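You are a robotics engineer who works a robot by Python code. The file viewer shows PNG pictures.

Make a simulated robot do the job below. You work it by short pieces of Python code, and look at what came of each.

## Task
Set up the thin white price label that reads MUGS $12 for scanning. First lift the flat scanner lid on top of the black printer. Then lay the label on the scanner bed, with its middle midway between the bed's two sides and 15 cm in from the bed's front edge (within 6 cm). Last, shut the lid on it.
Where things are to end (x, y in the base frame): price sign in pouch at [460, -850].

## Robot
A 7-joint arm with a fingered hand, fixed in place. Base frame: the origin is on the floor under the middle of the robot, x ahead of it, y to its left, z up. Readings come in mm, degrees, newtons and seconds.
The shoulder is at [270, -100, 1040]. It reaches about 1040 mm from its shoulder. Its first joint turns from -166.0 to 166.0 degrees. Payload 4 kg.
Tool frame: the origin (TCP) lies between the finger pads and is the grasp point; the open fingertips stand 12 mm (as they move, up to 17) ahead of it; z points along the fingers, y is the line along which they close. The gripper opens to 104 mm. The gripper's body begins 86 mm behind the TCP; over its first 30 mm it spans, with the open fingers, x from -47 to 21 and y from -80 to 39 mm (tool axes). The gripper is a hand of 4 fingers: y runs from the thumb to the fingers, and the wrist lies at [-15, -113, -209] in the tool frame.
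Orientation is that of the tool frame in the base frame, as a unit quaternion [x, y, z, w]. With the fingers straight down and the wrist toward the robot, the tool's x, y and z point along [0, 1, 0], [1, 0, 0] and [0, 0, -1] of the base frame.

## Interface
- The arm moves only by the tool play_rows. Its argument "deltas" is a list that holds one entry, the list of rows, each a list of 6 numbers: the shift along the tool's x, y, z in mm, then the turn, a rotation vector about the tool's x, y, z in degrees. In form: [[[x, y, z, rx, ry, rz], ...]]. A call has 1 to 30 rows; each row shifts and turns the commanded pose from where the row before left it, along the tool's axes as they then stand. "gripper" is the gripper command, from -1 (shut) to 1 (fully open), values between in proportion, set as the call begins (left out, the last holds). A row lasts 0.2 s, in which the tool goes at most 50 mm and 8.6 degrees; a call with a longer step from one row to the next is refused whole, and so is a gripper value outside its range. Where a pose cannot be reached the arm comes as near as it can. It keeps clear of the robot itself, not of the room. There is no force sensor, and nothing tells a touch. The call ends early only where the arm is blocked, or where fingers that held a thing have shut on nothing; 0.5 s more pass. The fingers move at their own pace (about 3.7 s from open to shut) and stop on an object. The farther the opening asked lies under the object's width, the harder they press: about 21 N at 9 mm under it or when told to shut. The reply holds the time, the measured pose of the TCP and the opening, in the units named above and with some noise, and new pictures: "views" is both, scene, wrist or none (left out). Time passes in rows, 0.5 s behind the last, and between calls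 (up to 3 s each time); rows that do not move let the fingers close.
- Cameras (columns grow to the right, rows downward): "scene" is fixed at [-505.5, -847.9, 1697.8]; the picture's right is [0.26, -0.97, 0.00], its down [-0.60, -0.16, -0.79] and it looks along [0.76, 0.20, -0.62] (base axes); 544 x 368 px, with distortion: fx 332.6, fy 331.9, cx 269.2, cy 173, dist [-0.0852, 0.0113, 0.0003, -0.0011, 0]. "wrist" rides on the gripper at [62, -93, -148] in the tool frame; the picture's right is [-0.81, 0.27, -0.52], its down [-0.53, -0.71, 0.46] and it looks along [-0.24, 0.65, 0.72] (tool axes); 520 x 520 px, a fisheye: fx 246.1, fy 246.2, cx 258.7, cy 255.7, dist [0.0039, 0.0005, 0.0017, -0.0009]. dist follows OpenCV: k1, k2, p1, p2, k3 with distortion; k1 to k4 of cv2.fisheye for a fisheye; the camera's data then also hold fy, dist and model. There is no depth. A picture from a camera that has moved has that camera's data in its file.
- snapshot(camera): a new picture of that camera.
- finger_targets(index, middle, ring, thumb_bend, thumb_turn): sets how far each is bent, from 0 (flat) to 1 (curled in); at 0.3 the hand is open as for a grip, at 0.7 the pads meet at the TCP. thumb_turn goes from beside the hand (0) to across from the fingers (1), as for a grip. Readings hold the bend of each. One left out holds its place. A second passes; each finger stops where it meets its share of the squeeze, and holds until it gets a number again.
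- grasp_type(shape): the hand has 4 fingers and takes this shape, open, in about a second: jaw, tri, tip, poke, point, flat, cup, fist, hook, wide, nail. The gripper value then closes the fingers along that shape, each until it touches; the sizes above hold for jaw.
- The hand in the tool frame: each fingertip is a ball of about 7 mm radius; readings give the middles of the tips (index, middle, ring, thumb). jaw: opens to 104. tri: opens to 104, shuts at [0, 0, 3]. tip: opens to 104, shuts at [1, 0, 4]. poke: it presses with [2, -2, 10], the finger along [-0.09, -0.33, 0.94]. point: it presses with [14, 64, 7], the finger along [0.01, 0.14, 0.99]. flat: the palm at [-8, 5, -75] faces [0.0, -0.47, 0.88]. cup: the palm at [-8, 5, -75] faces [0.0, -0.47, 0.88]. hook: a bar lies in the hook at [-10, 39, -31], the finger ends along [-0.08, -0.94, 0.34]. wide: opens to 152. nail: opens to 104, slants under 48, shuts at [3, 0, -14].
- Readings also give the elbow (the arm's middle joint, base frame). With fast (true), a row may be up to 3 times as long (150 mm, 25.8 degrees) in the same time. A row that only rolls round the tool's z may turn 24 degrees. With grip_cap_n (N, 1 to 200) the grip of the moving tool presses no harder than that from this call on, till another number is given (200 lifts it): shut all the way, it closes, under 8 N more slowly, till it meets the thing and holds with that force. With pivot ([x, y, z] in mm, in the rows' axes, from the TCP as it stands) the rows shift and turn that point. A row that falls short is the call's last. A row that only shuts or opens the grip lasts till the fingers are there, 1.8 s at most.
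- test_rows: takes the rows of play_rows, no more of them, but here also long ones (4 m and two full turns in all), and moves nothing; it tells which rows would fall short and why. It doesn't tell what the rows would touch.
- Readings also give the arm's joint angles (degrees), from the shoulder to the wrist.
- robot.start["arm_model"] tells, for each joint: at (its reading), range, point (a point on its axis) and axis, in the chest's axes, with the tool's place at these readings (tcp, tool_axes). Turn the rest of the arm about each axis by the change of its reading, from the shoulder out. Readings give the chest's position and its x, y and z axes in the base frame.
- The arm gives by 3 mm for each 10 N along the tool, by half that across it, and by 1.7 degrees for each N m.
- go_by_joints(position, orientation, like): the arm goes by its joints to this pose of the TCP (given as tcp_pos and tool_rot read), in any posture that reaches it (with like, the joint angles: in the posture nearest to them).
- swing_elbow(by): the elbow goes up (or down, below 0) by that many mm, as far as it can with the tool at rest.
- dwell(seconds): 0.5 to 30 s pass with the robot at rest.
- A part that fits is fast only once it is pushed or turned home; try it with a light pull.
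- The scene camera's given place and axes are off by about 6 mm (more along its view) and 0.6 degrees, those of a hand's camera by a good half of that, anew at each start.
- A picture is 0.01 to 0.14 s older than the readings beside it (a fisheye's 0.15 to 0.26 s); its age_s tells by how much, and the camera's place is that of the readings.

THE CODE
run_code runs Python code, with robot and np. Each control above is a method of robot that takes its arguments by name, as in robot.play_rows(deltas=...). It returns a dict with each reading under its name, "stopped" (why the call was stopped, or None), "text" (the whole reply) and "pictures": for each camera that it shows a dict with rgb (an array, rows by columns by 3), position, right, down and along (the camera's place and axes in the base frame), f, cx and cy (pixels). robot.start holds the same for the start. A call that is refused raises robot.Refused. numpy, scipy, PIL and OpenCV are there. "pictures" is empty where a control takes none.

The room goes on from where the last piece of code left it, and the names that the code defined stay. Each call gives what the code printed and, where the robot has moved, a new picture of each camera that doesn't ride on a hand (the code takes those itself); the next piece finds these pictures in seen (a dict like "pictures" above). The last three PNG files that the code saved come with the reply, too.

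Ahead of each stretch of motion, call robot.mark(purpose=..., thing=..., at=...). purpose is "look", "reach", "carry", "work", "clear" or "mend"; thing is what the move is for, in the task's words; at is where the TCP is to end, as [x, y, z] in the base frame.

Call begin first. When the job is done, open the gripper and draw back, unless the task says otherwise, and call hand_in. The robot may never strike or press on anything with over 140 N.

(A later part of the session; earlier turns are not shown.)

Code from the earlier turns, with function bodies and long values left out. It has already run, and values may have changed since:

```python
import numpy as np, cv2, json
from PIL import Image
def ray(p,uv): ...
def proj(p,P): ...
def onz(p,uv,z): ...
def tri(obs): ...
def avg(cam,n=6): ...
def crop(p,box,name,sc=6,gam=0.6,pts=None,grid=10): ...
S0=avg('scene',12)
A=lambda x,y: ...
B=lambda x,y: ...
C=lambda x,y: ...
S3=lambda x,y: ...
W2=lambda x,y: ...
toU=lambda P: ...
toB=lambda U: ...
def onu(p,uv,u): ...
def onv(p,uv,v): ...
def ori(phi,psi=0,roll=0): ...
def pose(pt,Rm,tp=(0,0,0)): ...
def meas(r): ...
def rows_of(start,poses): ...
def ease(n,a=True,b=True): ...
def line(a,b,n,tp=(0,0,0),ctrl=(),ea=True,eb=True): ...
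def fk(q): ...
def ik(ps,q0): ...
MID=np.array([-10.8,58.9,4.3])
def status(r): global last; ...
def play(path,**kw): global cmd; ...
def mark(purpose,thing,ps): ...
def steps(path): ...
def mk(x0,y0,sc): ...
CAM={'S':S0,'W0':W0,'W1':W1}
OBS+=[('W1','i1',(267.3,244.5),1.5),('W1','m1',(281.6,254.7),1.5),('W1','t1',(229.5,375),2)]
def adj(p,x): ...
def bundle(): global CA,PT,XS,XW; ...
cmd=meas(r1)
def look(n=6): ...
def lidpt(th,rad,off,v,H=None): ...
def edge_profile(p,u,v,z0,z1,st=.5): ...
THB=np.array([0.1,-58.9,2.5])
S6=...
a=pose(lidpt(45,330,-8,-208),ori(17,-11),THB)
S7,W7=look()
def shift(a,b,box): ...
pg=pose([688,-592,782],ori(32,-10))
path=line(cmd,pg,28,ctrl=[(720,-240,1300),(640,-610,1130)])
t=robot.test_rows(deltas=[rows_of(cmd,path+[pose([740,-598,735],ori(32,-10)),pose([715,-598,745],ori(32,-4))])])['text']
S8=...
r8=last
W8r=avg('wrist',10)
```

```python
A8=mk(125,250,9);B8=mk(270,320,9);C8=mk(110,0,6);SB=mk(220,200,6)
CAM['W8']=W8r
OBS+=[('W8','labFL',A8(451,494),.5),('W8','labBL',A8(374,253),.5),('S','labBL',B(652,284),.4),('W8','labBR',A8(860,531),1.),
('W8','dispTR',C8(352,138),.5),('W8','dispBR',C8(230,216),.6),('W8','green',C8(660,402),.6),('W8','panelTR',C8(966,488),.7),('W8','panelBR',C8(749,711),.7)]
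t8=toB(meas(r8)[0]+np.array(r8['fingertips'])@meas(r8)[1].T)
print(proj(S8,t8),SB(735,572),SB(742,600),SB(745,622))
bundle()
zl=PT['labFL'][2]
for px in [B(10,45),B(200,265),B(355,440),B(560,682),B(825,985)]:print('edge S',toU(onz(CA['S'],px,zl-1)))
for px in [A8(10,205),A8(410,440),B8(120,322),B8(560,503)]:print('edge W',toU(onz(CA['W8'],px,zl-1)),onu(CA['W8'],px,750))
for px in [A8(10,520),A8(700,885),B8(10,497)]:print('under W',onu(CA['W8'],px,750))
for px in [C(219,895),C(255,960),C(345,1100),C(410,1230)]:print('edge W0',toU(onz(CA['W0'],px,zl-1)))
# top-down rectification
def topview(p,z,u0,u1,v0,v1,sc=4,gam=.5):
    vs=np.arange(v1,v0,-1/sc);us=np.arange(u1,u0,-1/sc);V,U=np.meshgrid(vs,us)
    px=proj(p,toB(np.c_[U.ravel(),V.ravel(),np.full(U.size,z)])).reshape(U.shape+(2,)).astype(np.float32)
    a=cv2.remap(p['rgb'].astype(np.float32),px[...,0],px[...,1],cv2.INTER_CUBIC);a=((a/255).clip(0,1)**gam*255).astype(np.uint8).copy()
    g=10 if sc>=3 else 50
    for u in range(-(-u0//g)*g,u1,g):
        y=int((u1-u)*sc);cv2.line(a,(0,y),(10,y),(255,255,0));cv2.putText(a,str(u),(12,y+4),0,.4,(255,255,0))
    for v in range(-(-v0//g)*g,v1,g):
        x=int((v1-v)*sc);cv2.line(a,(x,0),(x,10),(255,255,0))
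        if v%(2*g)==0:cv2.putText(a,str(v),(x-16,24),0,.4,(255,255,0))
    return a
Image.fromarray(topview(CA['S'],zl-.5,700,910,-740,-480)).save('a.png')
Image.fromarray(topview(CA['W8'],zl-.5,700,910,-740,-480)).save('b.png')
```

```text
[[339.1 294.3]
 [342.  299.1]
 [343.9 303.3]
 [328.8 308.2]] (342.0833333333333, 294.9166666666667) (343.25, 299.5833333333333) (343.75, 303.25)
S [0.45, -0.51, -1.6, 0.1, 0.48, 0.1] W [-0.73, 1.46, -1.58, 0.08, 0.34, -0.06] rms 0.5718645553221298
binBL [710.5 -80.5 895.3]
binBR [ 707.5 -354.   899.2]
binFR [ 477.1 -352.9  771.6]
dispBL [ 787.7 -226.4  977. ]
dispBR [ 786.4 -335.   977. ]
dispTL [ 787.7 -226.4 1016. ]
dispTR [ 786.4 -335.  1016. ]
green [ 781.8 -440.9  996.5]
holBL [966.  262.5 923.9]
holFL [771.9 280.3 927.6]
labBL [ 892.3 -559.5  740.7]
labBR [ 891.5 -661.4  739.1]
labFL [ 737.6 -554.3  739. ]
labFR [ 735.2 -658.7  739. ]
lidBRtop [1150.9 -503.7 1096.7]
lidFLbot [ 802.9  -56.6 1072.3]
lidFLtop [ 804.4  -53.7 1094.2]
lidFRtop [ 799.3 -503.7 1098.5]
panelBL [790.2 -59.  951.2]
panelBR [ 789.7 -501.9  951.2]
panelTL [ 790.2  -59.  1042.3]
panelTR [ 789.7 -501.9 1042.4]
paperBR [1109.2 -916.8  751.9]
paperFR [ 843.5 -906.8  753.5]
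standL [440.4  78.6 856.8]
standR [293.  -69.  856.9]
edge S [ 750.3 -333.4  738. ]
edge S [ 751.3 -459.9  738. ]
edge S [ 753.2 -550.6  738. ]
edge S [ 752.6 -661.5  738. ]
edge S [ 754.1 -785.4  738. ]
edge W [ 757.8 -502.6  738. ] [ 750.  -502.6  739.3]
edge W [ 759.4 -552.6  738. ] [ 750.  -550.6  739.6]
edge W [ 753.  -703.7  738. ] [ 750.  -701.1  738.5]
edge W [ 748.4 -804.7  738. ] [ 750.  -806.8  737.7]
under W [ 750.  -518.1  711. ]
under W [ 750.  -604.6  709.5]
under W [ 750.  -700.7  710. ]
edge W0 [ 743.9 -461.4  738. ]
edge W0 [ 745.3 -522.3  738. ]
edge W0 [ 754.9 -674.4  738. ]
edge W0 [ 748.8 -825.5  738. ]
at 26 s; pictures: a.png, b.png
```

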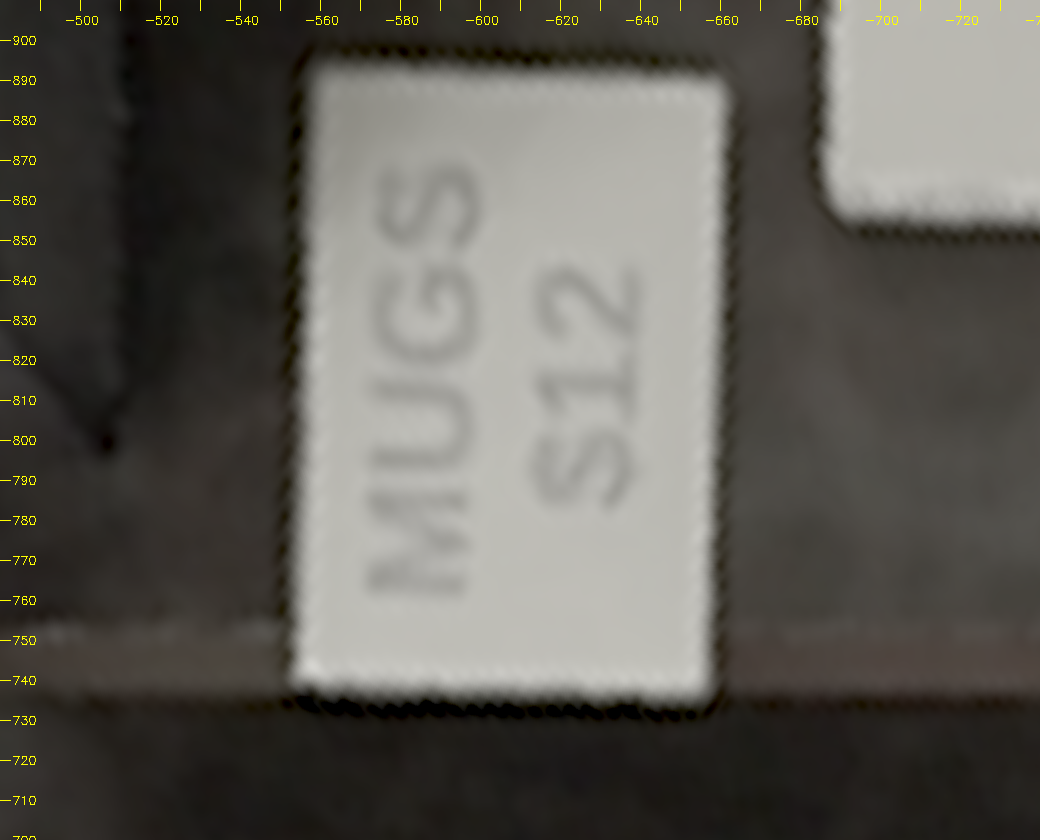

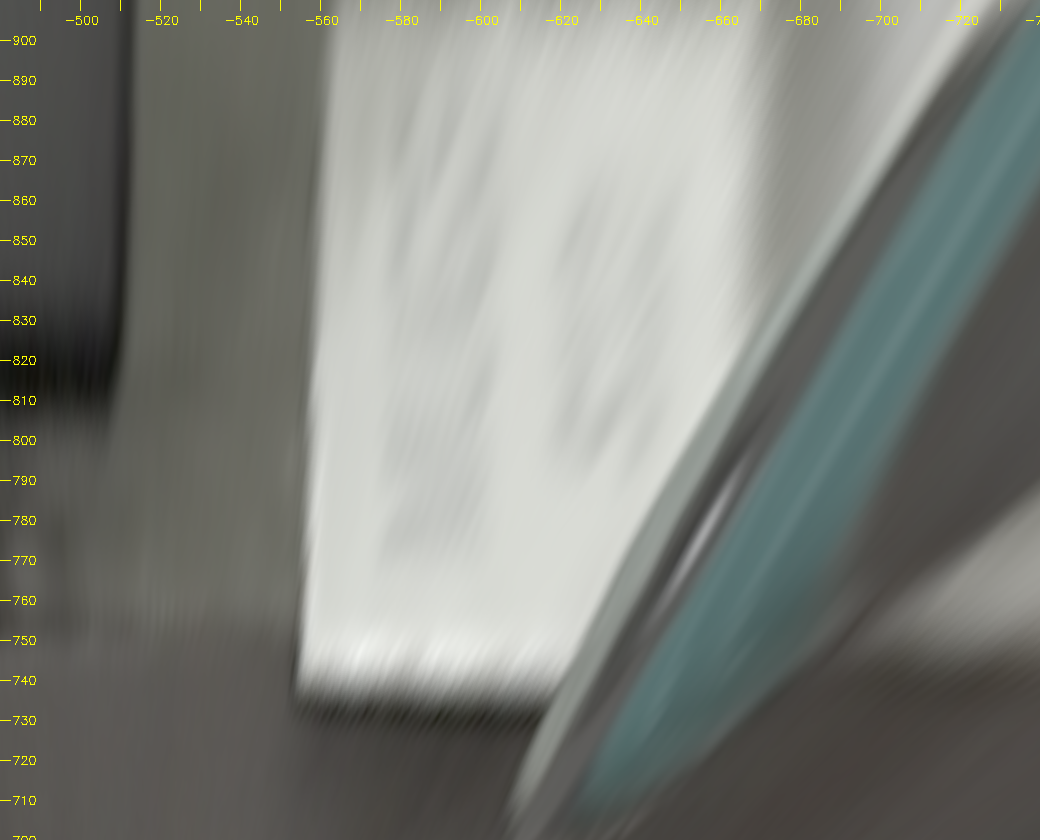

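```python
cmd=meas(r8)
MID2=np.array([-11.1,29,4.3])
a=pose([769,-616,744.2],ori(32,-6),MID2);b=pose([753,-616,744.2],ori(32,-6),MID2)
path=line(cmd,a,7,MID2,ctrl=[(762,-615,764)])
for p in path:print(p[0]+p[1]@MID2,p[0]+p[1]@[-.5,-29.8,3.2])
r=play(path)
S9,W9=look()
crop(W9,(150,200,330,380),'a.png',6,0.55)
crop(S9,(290,250,410,350),'b.png',9,0.55)
```

```text
[ 711.  -609.   798.5] [ 681.6 -593.   748.9]
[ 724.8 -610.6  788.6] [ 695.2 -594.9  739.1]
[ 742.  -612.7  775.1] [ 712.1 -597.4  725.7]
[ 755.1 -614.3  763.2] [ 724.9 -599.5  713.8]
[ 764.1 -615.4  752.9] [ 733.6 -601.   703.6]
[ 767.8 -615.8  746.9] [ 737.1 -601.8  697.6]
[ 769.  -616.   744.2] [ 738.2 -602.1  694.9]
t 27.5 stopped None tcp [ 747.4 -600.9  729.4] err [-3.8  2.1  7.5] rot err [0.13, -0.08, -0.73] w 44.0
 bend [0.54, 0.53, 0.53, 0.52, 1.0] tips [[6.2, 28.9, 4.2], [-11.1, 29.0, 4.3], [-26.8, 30.3, 0.1], [-0.5, -29.8, 3.2]]
 tipsU [[766.9, -597.0, 751.7], [765.0, -614.2, 751.7], [760.3, -629.5, 755.0], [734.4, -599.8, 702.4]]
 q [114.5, 107.5, -17.1, 8.7, 124.1, 70.6, -119.6] elbow [ 386.9 -250.6  876.5]
at 28 s; pictures: scene, a.png, b.png
```

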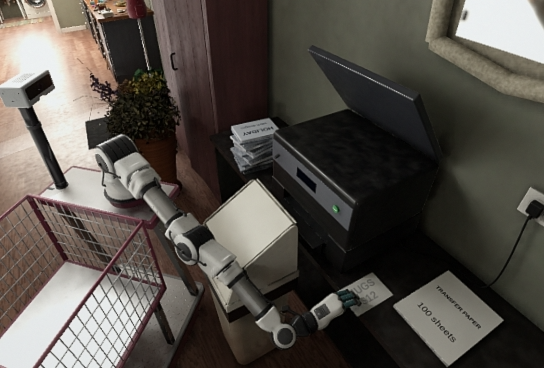

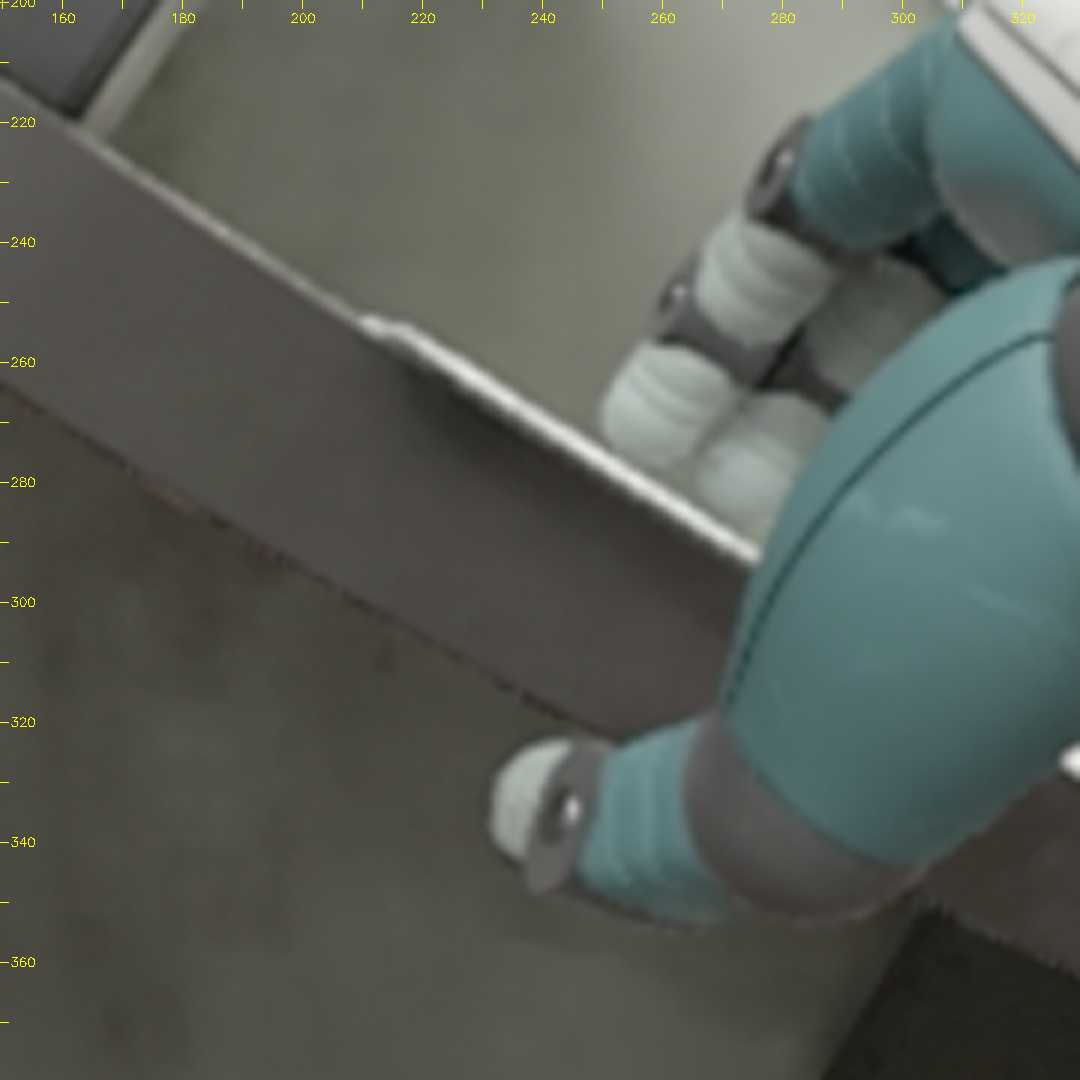

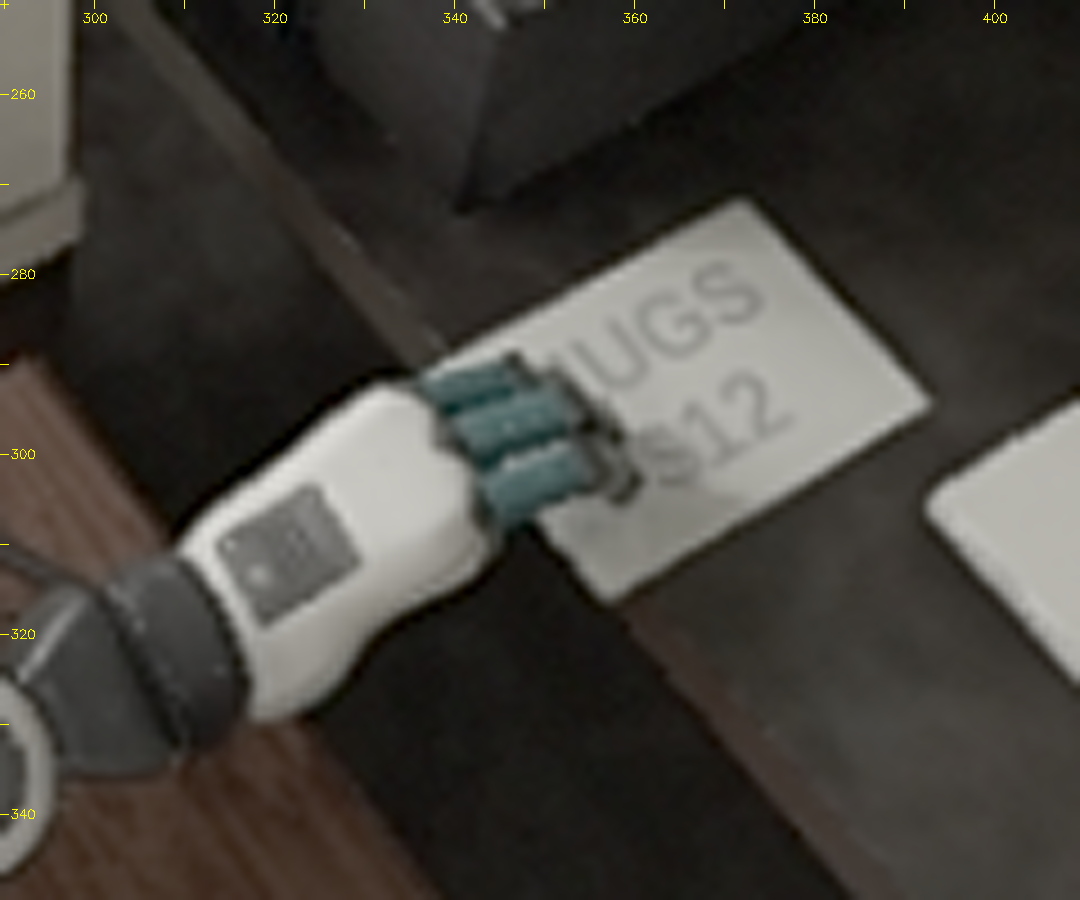

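```python
r9=last;print(r9['text'])
print('bin shift',shift(S0,S9,(275,200,305,290)),shift(S0,S9,(245,172,275,195)),shift(S0,S9,(232,350,262,366)))
crop(S9,(90,130,390,368),'a.png',4,0.7,grid=20)
P=fk(r9['joint angles'])[2];print(P,np.linalg.norm(P[5]-P[1]));SH=P[1]
X=mk(150,200,6)
print('cam',toU(W9['position']))
for px in [X(410,325),X(620,455),X(750,540)]:print('lab top',onu(W9,px,737))
for px in [X(620,475),X(750,558)]:print('lab bot',onu(W9,px,737))
for px in [X(200,198),X(340,293)]:print('table',onu(W9,px,752))
print('idx bottom',onu(W9,X(632,460),766))
for ph,ps in [(32,-6),(38,-10),(40,-12),(42,-14),(36,-14)]:
    o=ori(ph,ps);p=pose([768,-612,745],o,MID2);g=pose([736,-600,741.5],o)
    print(ph,ps,np.linalg.norm(p[0]+o@[-15,-113,-209]-SH),np.linalg.norm(g[0]+o@[-15,-113,-209]-SH),p[0]+o@[-.5,-29.8,3.2])
```

```text
time_s: 27.5
tcp_pos: [103.6, -953.4, 729.4]
tool_rot: [0.826, 0.286, 0.16, 0.458]
gripper_width: 44.0
shape: jaw
bend: [0.54, 0.53, 0.53, 0.52, 1.0]
fingertips: [[6.2, 28.9, 4.2], [-11.1, 29.0, 4.3], [-26.8, 30.3, 0.1], [-0.5, -29.8, 3.2]]
joint angles: [114.5, 107.5, -17.1, 8.7, 124.1, 70.6, -119.6]
elbow: [96.4, -450.8, 876.5]
out of reach, approached as far as the arm can: row 6 (row 6: the arm is stretched; short by 8.0 mm and 1.0 degrees)
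joints allow a turn about the tool's z of: [0.0, 0.0]
chest position: [270.5, -3.5, 1038.6]
chest axes: [[1.0, 0.0001, -0.0009], [-0.0001, 1.0, 0.0027], [0.0009, -0.0027, 1.0]]
bin shift [0.10999999940395355, -0.12999999523162842] [0.0, -0.0] [0.05000000074505806, 0.07000000029802322]
[[ 261.8  120.2  896.1]
 [ 261.6  120.2 1040.1]
 [ 304.2    6.6 1002. ]
 [ 388.4 -251.9  876.4]
 [ 438.2 -367.2  858.4]
 [ 508.3 -586.5  747.4]
 [ 577.5 -594.8  753.7]] 803.7076563680957
cam [ 579.3 -518.4  727.4]
lab top [ 737.  -554.6  741.6]
lab top [ 737.  -583.9  742.2]
lab top [ 737.  -604.3  742. ]
lab bot [ 737.  -585.2  740.2]
lab bot [ 737.  -605.6  740.2]
table [ 752.  -528.7  741.8]
table [ 752.  -548.8  741.6]
idx bottom [ 766.  -597.8  745.2]
32 -6 811.0068917769394 800.7519306769809 [ 737.2 -598.1  695.7]
38 -10 786.7410202311963 779.2436290715194 [ 733.3 -595.1  699.3]
40 -12 776.8622998803131 770.3976495573853 [ 732.4 -593.6  700.7]
42 -14 767.4444325725271 762.0065701862001 [ 731.6 -592.   702. ]
36 -14 775.4936644974109 767.753975295879 [ 736.2 -593.1  698.1]
at 28 s; pictures: a.png
```

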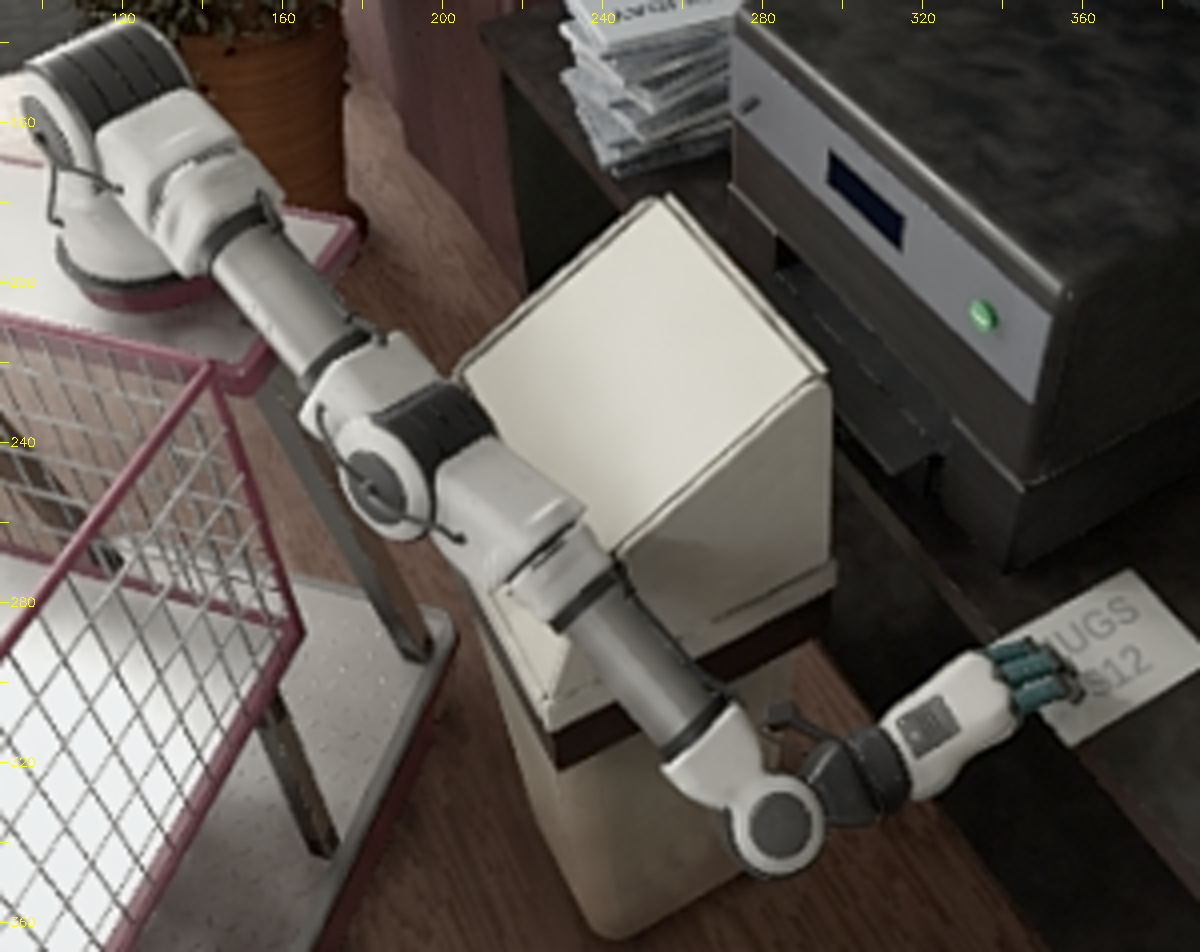

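```python
import re
def cmd_tips():
    t=robot.test_rows(deltas=[[[0,0,0,0,0,0]]])['text'];m=re.search(r'\(base frame\): (\[\[.*\]\])',t)
    return t,(toU(json.loads(m.group(1))) if m else None)
t,ct=cmd_tips();print(t,ct)
m=meas(r9);cands=[m,path[5],path[6]]
e=[np.abs(c[0]+np.array(r9['fingertips'])@c[1].T-ct).mean() for c in cands];print(e)
cmd=cands[int(np.argmin(e))]
a0=pose([769,-613,750],ori(36,-12),MID2);a=pose([770,-613,745.8],ori(36,-12),MID2);b=pose([754,-613,745.8],ori(36,-12),MID2)
path=line(cmd,a0,3,MID2,eb=False)+line(a0,a,2,MID2,ea=False)+line(a,b,4,MID2)
t=robot.test_rows(deltas=[rows_of(cmd,path)])['text'];print(t)
if t.startswith('every') and min(e)<1:
    mark('work','price label',b)
    r=play(path)
    S10,W10=look()
    crop(W10,(150,200,330,380),'a.png',6,0.55)
    crop(S10,(290,250,410,350),'b.png',9,0.55)
    Image.fromarray(topview(S10,zl-.5,700,910,-740,-480)).save('c.png')
```

```text
every row is in reach
fingertips at the last pose, as now bent (base frame): [[121.0, -963.0, 752.0], [107.0, -973.0, 752.0], [93.0, -981.0, 755.0], [96.0, -941.0, 703.0]] [[ 766.5 -595.4  752. ]
 [ 763.7 -612.4  752. ]
 [ 759.4 -627.9  755. ]
 [ 733.3 -597.5  703. ]]
[np.float64(1.0067480197738046), np.float64(4.122267415932754), np.float64(5.476033967623351)]
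every row is in reach
fingertips at the last pose, as now bent (base frame): [[115.0, -955.0, 746.0], [100.0, -965.0, 746.0], [85.0, -971.0, 750.0], [90.0, -929.0, 699.0]]
at 28 s; pictures: scene
```

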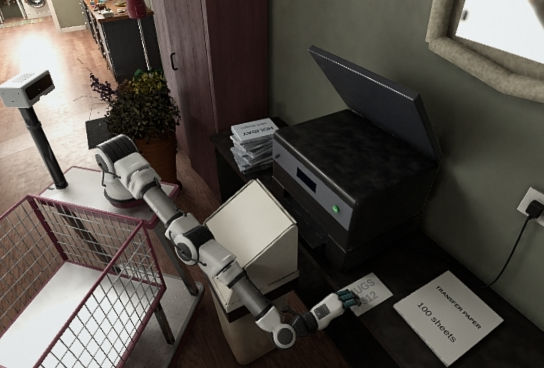

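```python
mark('work','price label',b)
r=play(path)
S10,W10=look()
crop(W10,(150,200,330,380),'a.png',6,0.55)
crop(S10,(290,250,410,350),'b.png',9,0.55)
Image.fromarray(topview(S10,zl-.5,700,910,-740,-480)).save('c.png')
```

```text
t 29.6 stopped None tcp [ 735.2 -596.8  724.7] err [-1.   1.1 -0.2] rot err [-0.0, 0.19, -0.05] w 45.6
 bend [0.53, 0.53, 0.53, 0.52, 1.0] tips [[6.1, 30.4, 3.1], [-11.0, 30.5, 4.5], [-26.8, 30.3, 0.1], [-0.5, -29.8, 3.2]]
 tipsU [[756.5, -595.1, 747.4], [754.1, -612.1, 746.7], [747.2, -626.7, 749.1], [720.5, -594.2, 698.8]]
 q [110.4, 91.8, -14.8, 42.8, 127.1, 74.1, -135.4] elbow [ 431.1 -267.5  988.2]
at 30 s; pictures: scene, a.png, b.png, c.png
```

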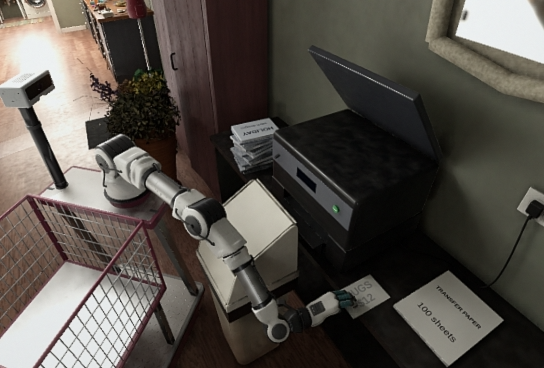

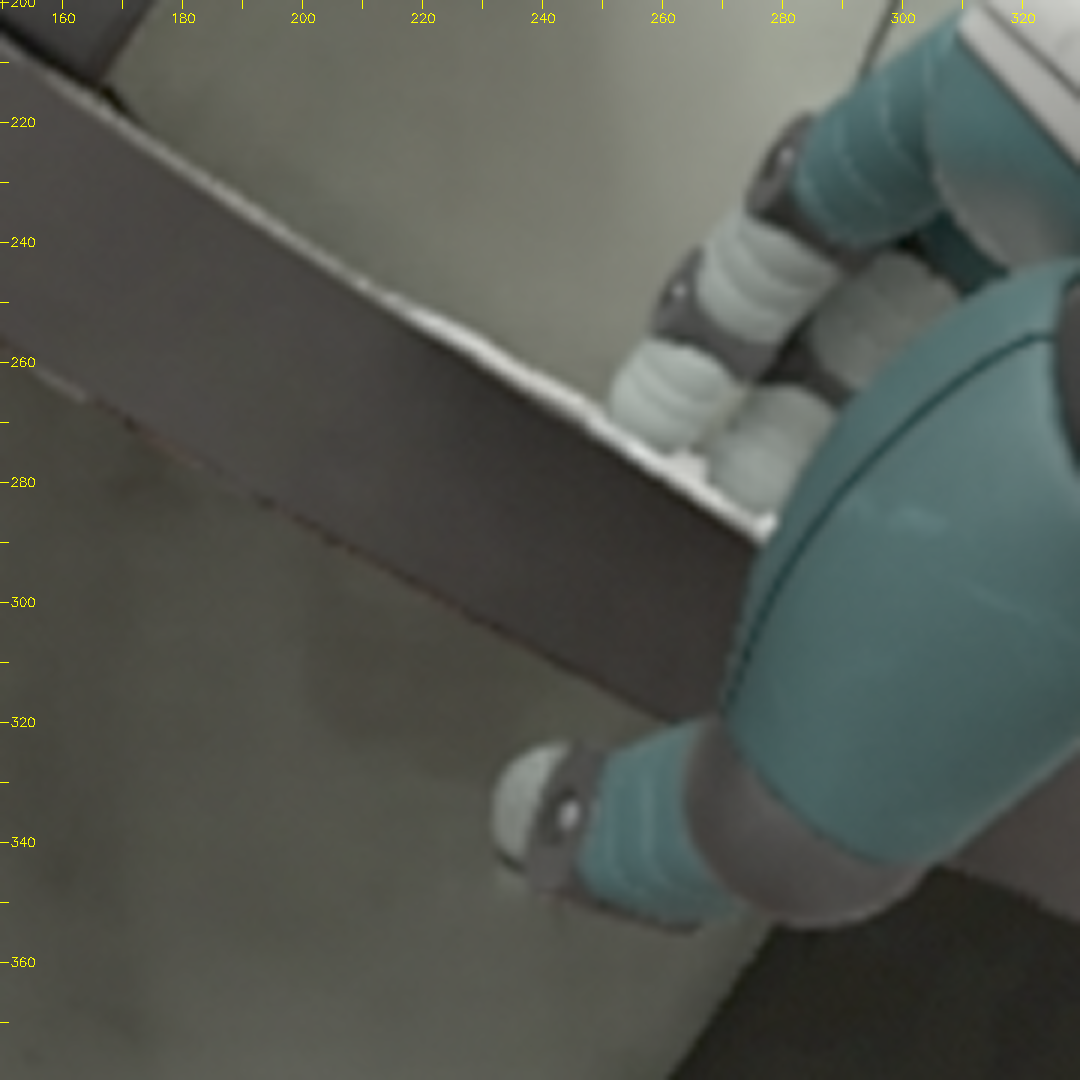

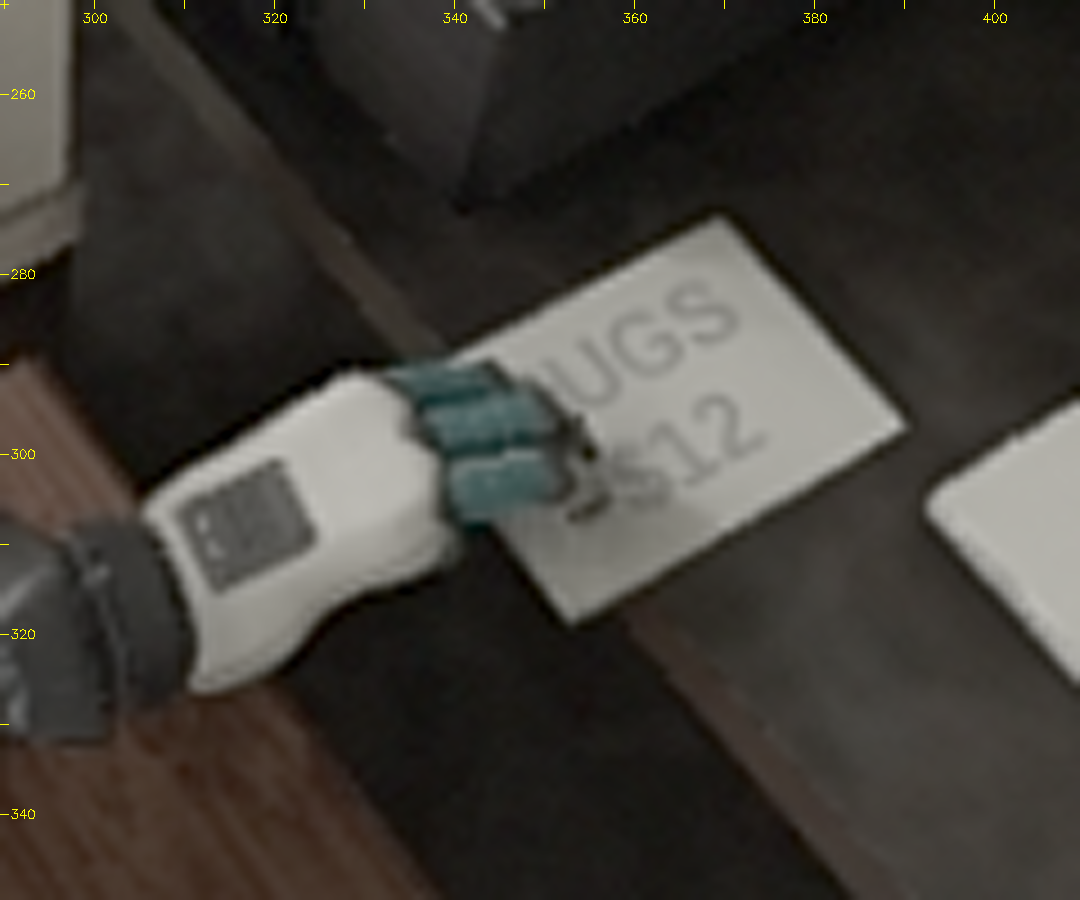

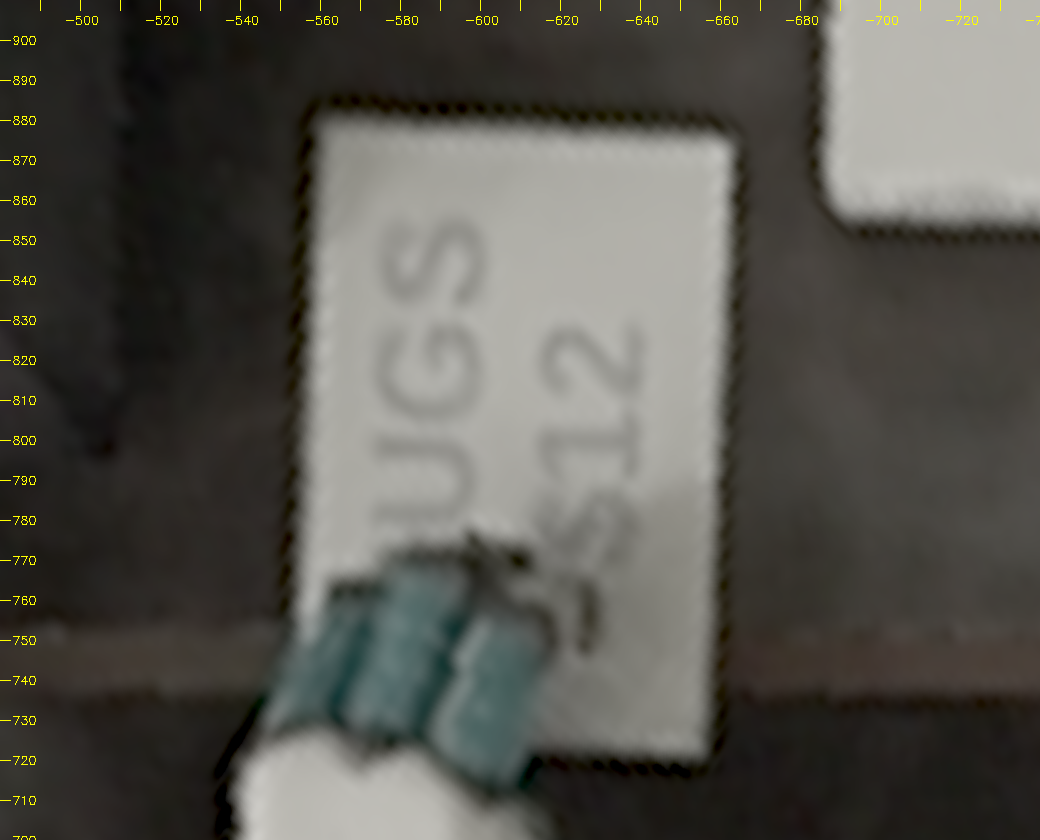

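```python
g=pose([739,-604,741.6],ori(30,-13))
path=line(cmd,g,4,ctrl=[(736.5,-598.5,741)],ea=False)+[g]*6
print(np.linalg.norm(g[0]+g[1]@[-15,-113,-209]-SH))
t=robot.test_rows(deltas=[rows_of(cmd,path)])['text'];print(t)
if t.startswith('every'):
    mark('reach','price label',g)
    r=play(path,gripper=-1,grip_cap_n=14);print(r['text'])
    S11,W11=look()
    crop(W11,(150,200,330,380),'a.png',6,0.55)
    crop(S11,(290,250,410,350),'b.png',9,0.55)
    Image.fromarray(topview(S11,zl-.5,700,910,-740,-480)).save('c.png')
```

```text
783.447999780056
every row is in reach
fingertips at the last pose, as now bent (base frame): [[111.0, -961.0, 766.0], [97.0, -970.0, 766.0], [81.0, -975.0, 768.0], [89.0, -937.0, 715.0]]
t 32.1 stopped None tcp [ 738.  -604.1  742.4] err [-1.  -0.1  0.8] rot err [-0.03, -0.06, 0.04] w 19.9
 bend [0.61, 0.59, 0.62, 0.66, 1.0] tips [[5.8, 18.9, 3.9], [-10.9, 21.8, 4.6], [-27.9, 18.3, -0.4], [0.4, -11.7, 3.0]]
 tipsU [[751.8, -601.3, 756.8], [750.1, -618.0, 759.0], [740.3, -633.2, 758.5], [734.9, -603.0, 730.8]]
 q [111.5, 93.4, -12.0, 40.0, 129.6, 76.2, -136.9] elbow [ 421.8 -269.6  977.3]
time_s: 32.1
tcp_pos: [94.7, -949.0, 742.4]
tool_rot: [0.832, 0.239, 0.138, 0.481]
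gripper_width: 19.9
shape: jaw
bend: [0.61, 0.59, 0.62, 0.66, 1.0]
fingertips: [[5.8, 18.9, 3.9], [-10.9, 21.8, 4.6], [-27.9, 18.3, -0.4], [0.4, -11.7, 3.0]]
joint angles: [111.5, 93.4, -12.0, 40.0, 129.6, 76.2, -136.9]
elbow: [107.6, -488.9, 977.3]
joints allow a turn about the tool's z of: [70.0, -10.0]
chest position: [270.5, -3.6, 1038.6]
chest axes: [[1.0, 0.0, -0.0009], [0.0, 1.0, 0.0027], [0.0009, -0.0027, 1.0]]
at 33 s; pictures: scene, a.png, b.png, c.png
```

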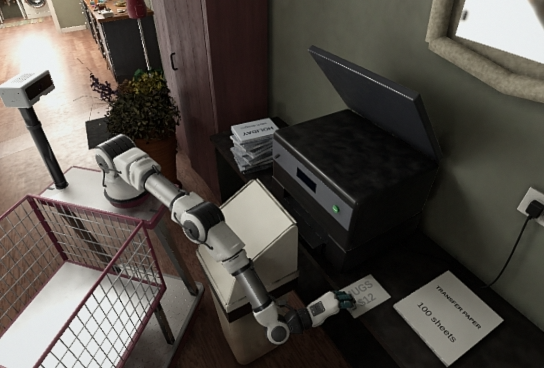

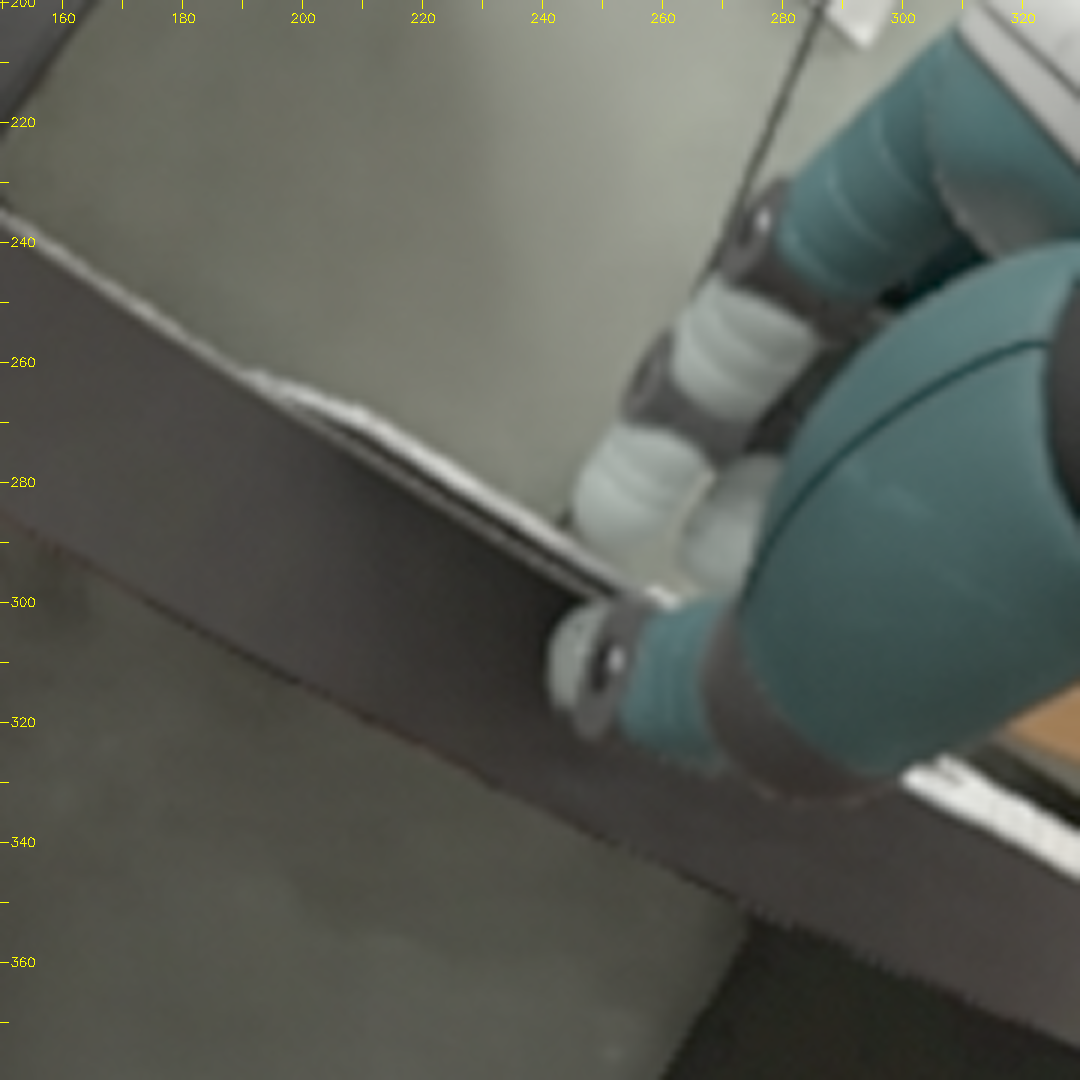

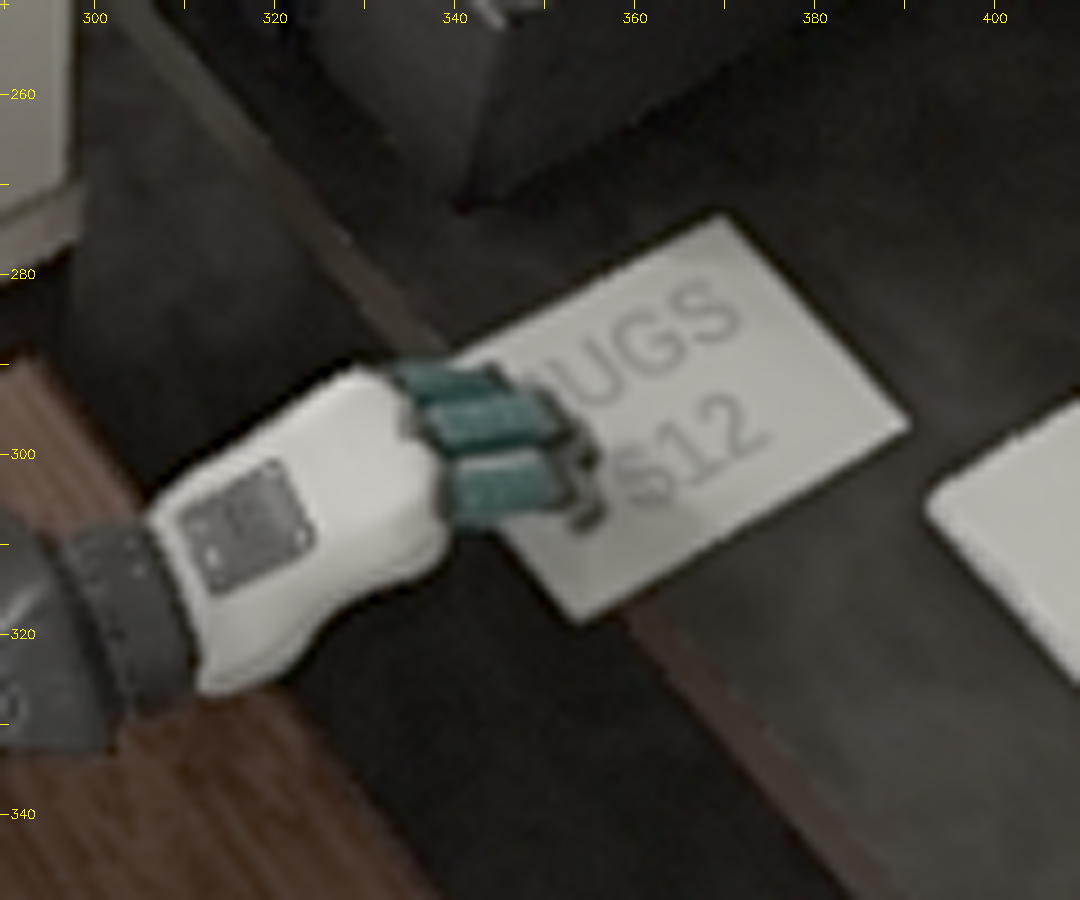

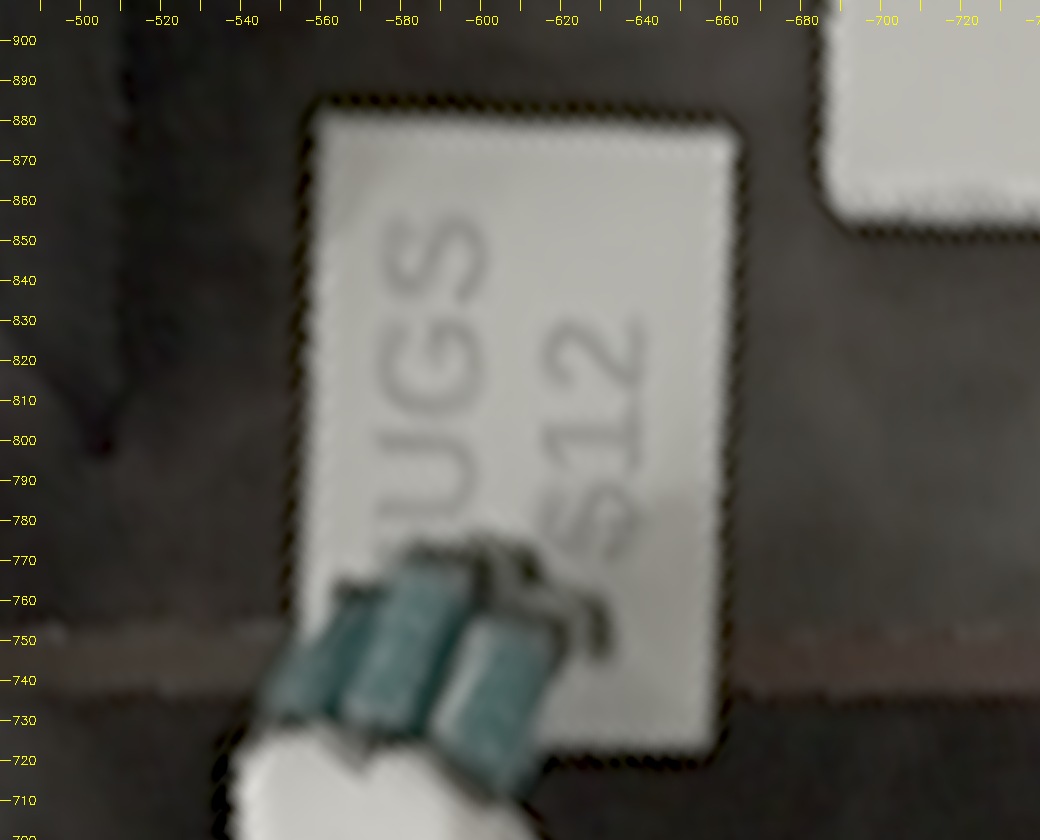

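```python
S12,W12=look()
crop(W12,(150,200,330,380),'a.png',6,0.55)
crop(S12,(290,250,410,350),'b.png',9,0.55)
```

```text
at 33 s; pictures: a.png, b.png
```

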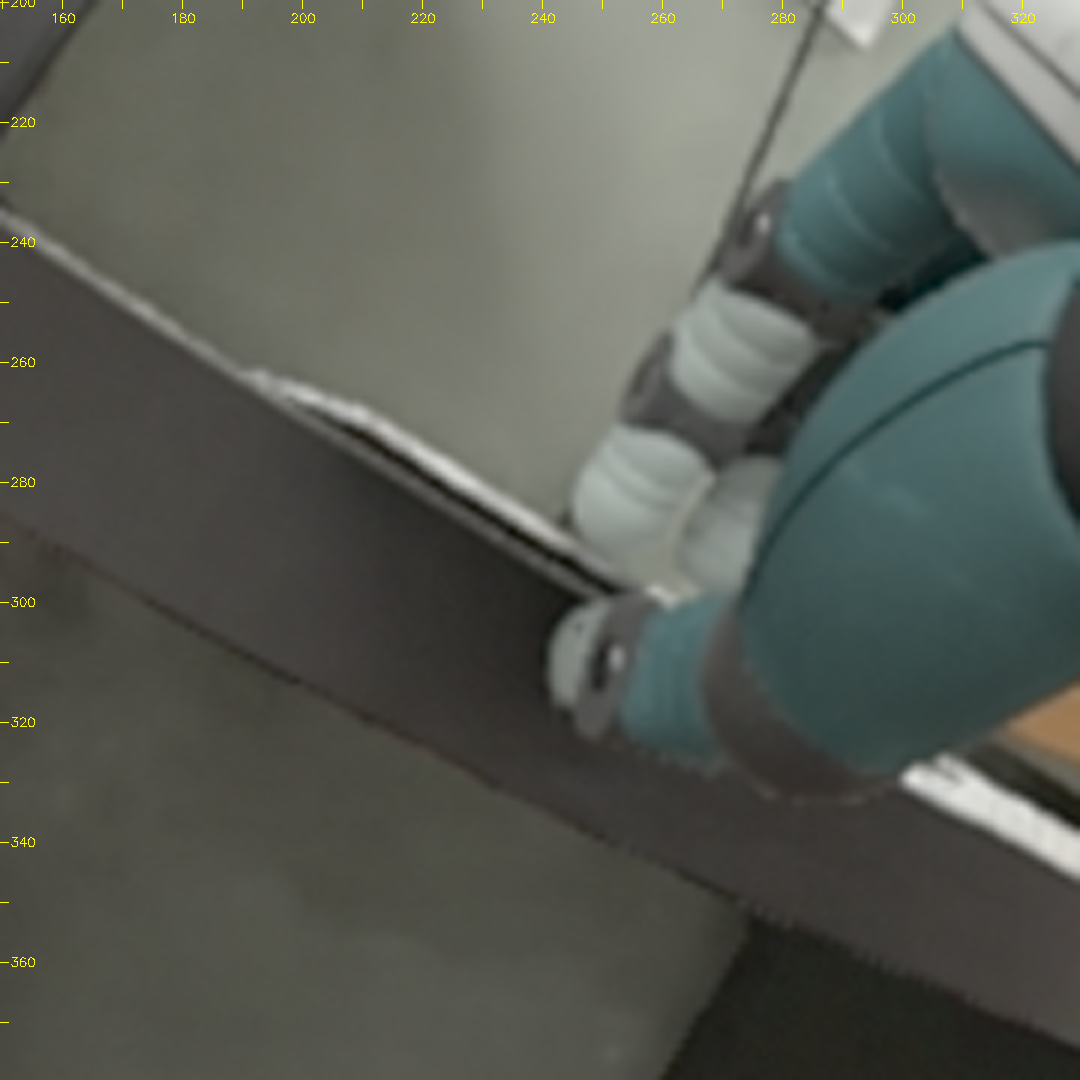

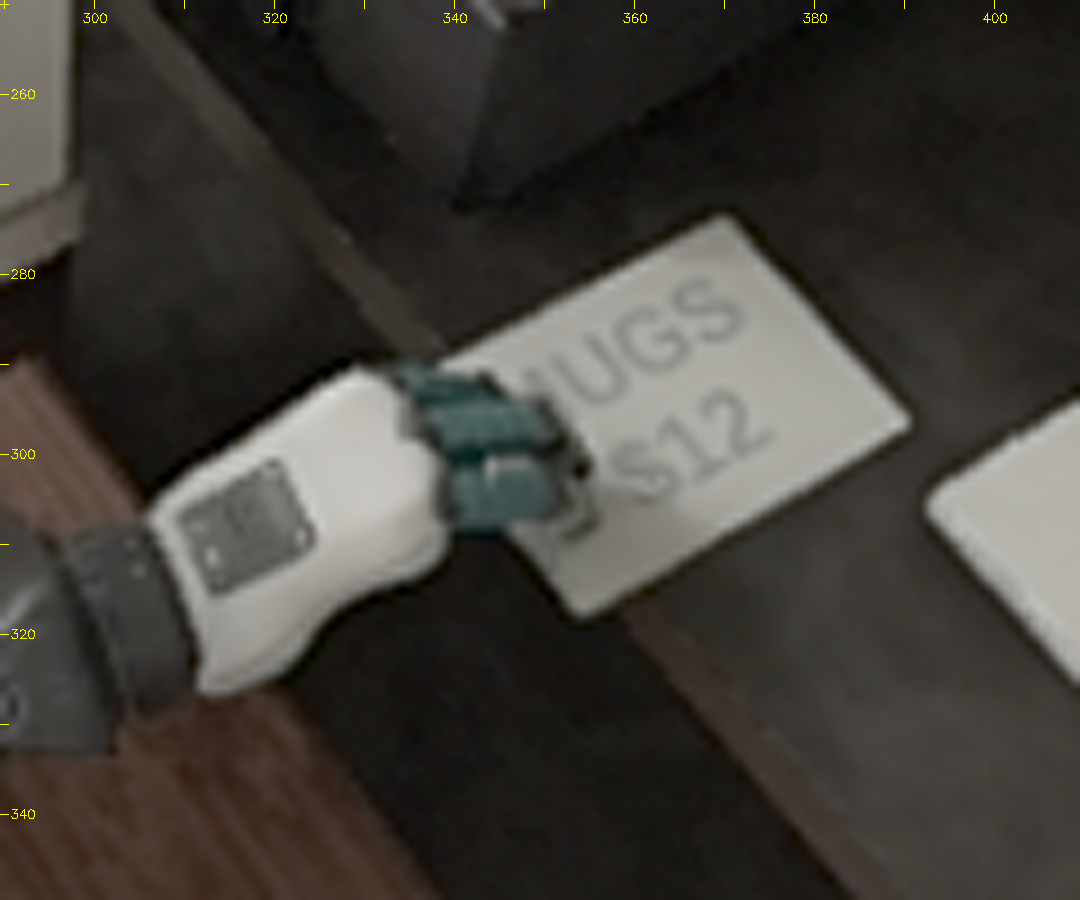

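```python
a=pose([741,-604,766],ori(30,-13))
mark('carry','price label',pose([872,-276,1090],ori(40,-13)))
r=play(line(cmd,a,4))
S13,W13=look()
crop(W13,(130,200,330,400),'a.png',5,0.55)
crop(S13,(290,250,410,350),'b.png',9,0.55)
```

```text
t 33.9 stopped None tcp [ 741.4 -602.2  766.4] err [0.4 1.8 0.4] rot err [-0.03, -0.06, 0.04] w 0.7
 bend [0.7, 0.7, 0.71, 0.71, 1.0] tips [[5.3, 7.7, 3.6], [-10.5, 6.8, 3.4], [-27.1, 4.1, 0.1], [0.8, -4.9, 1.6]]
 tipsU [[749.4, -598.6, 771.3], [745.2, -613.9, 770.6], [737.4, -629.1, 769.9], [740.5, -601.2, 761.4]]
 q [111.1, 89.7, -11.7, 44.4, 129.4, 76.8, -137.4] elbow [ 424.5 -269.3 1003.2]
at 34 s; pictures: scene, a.png, b.png
```

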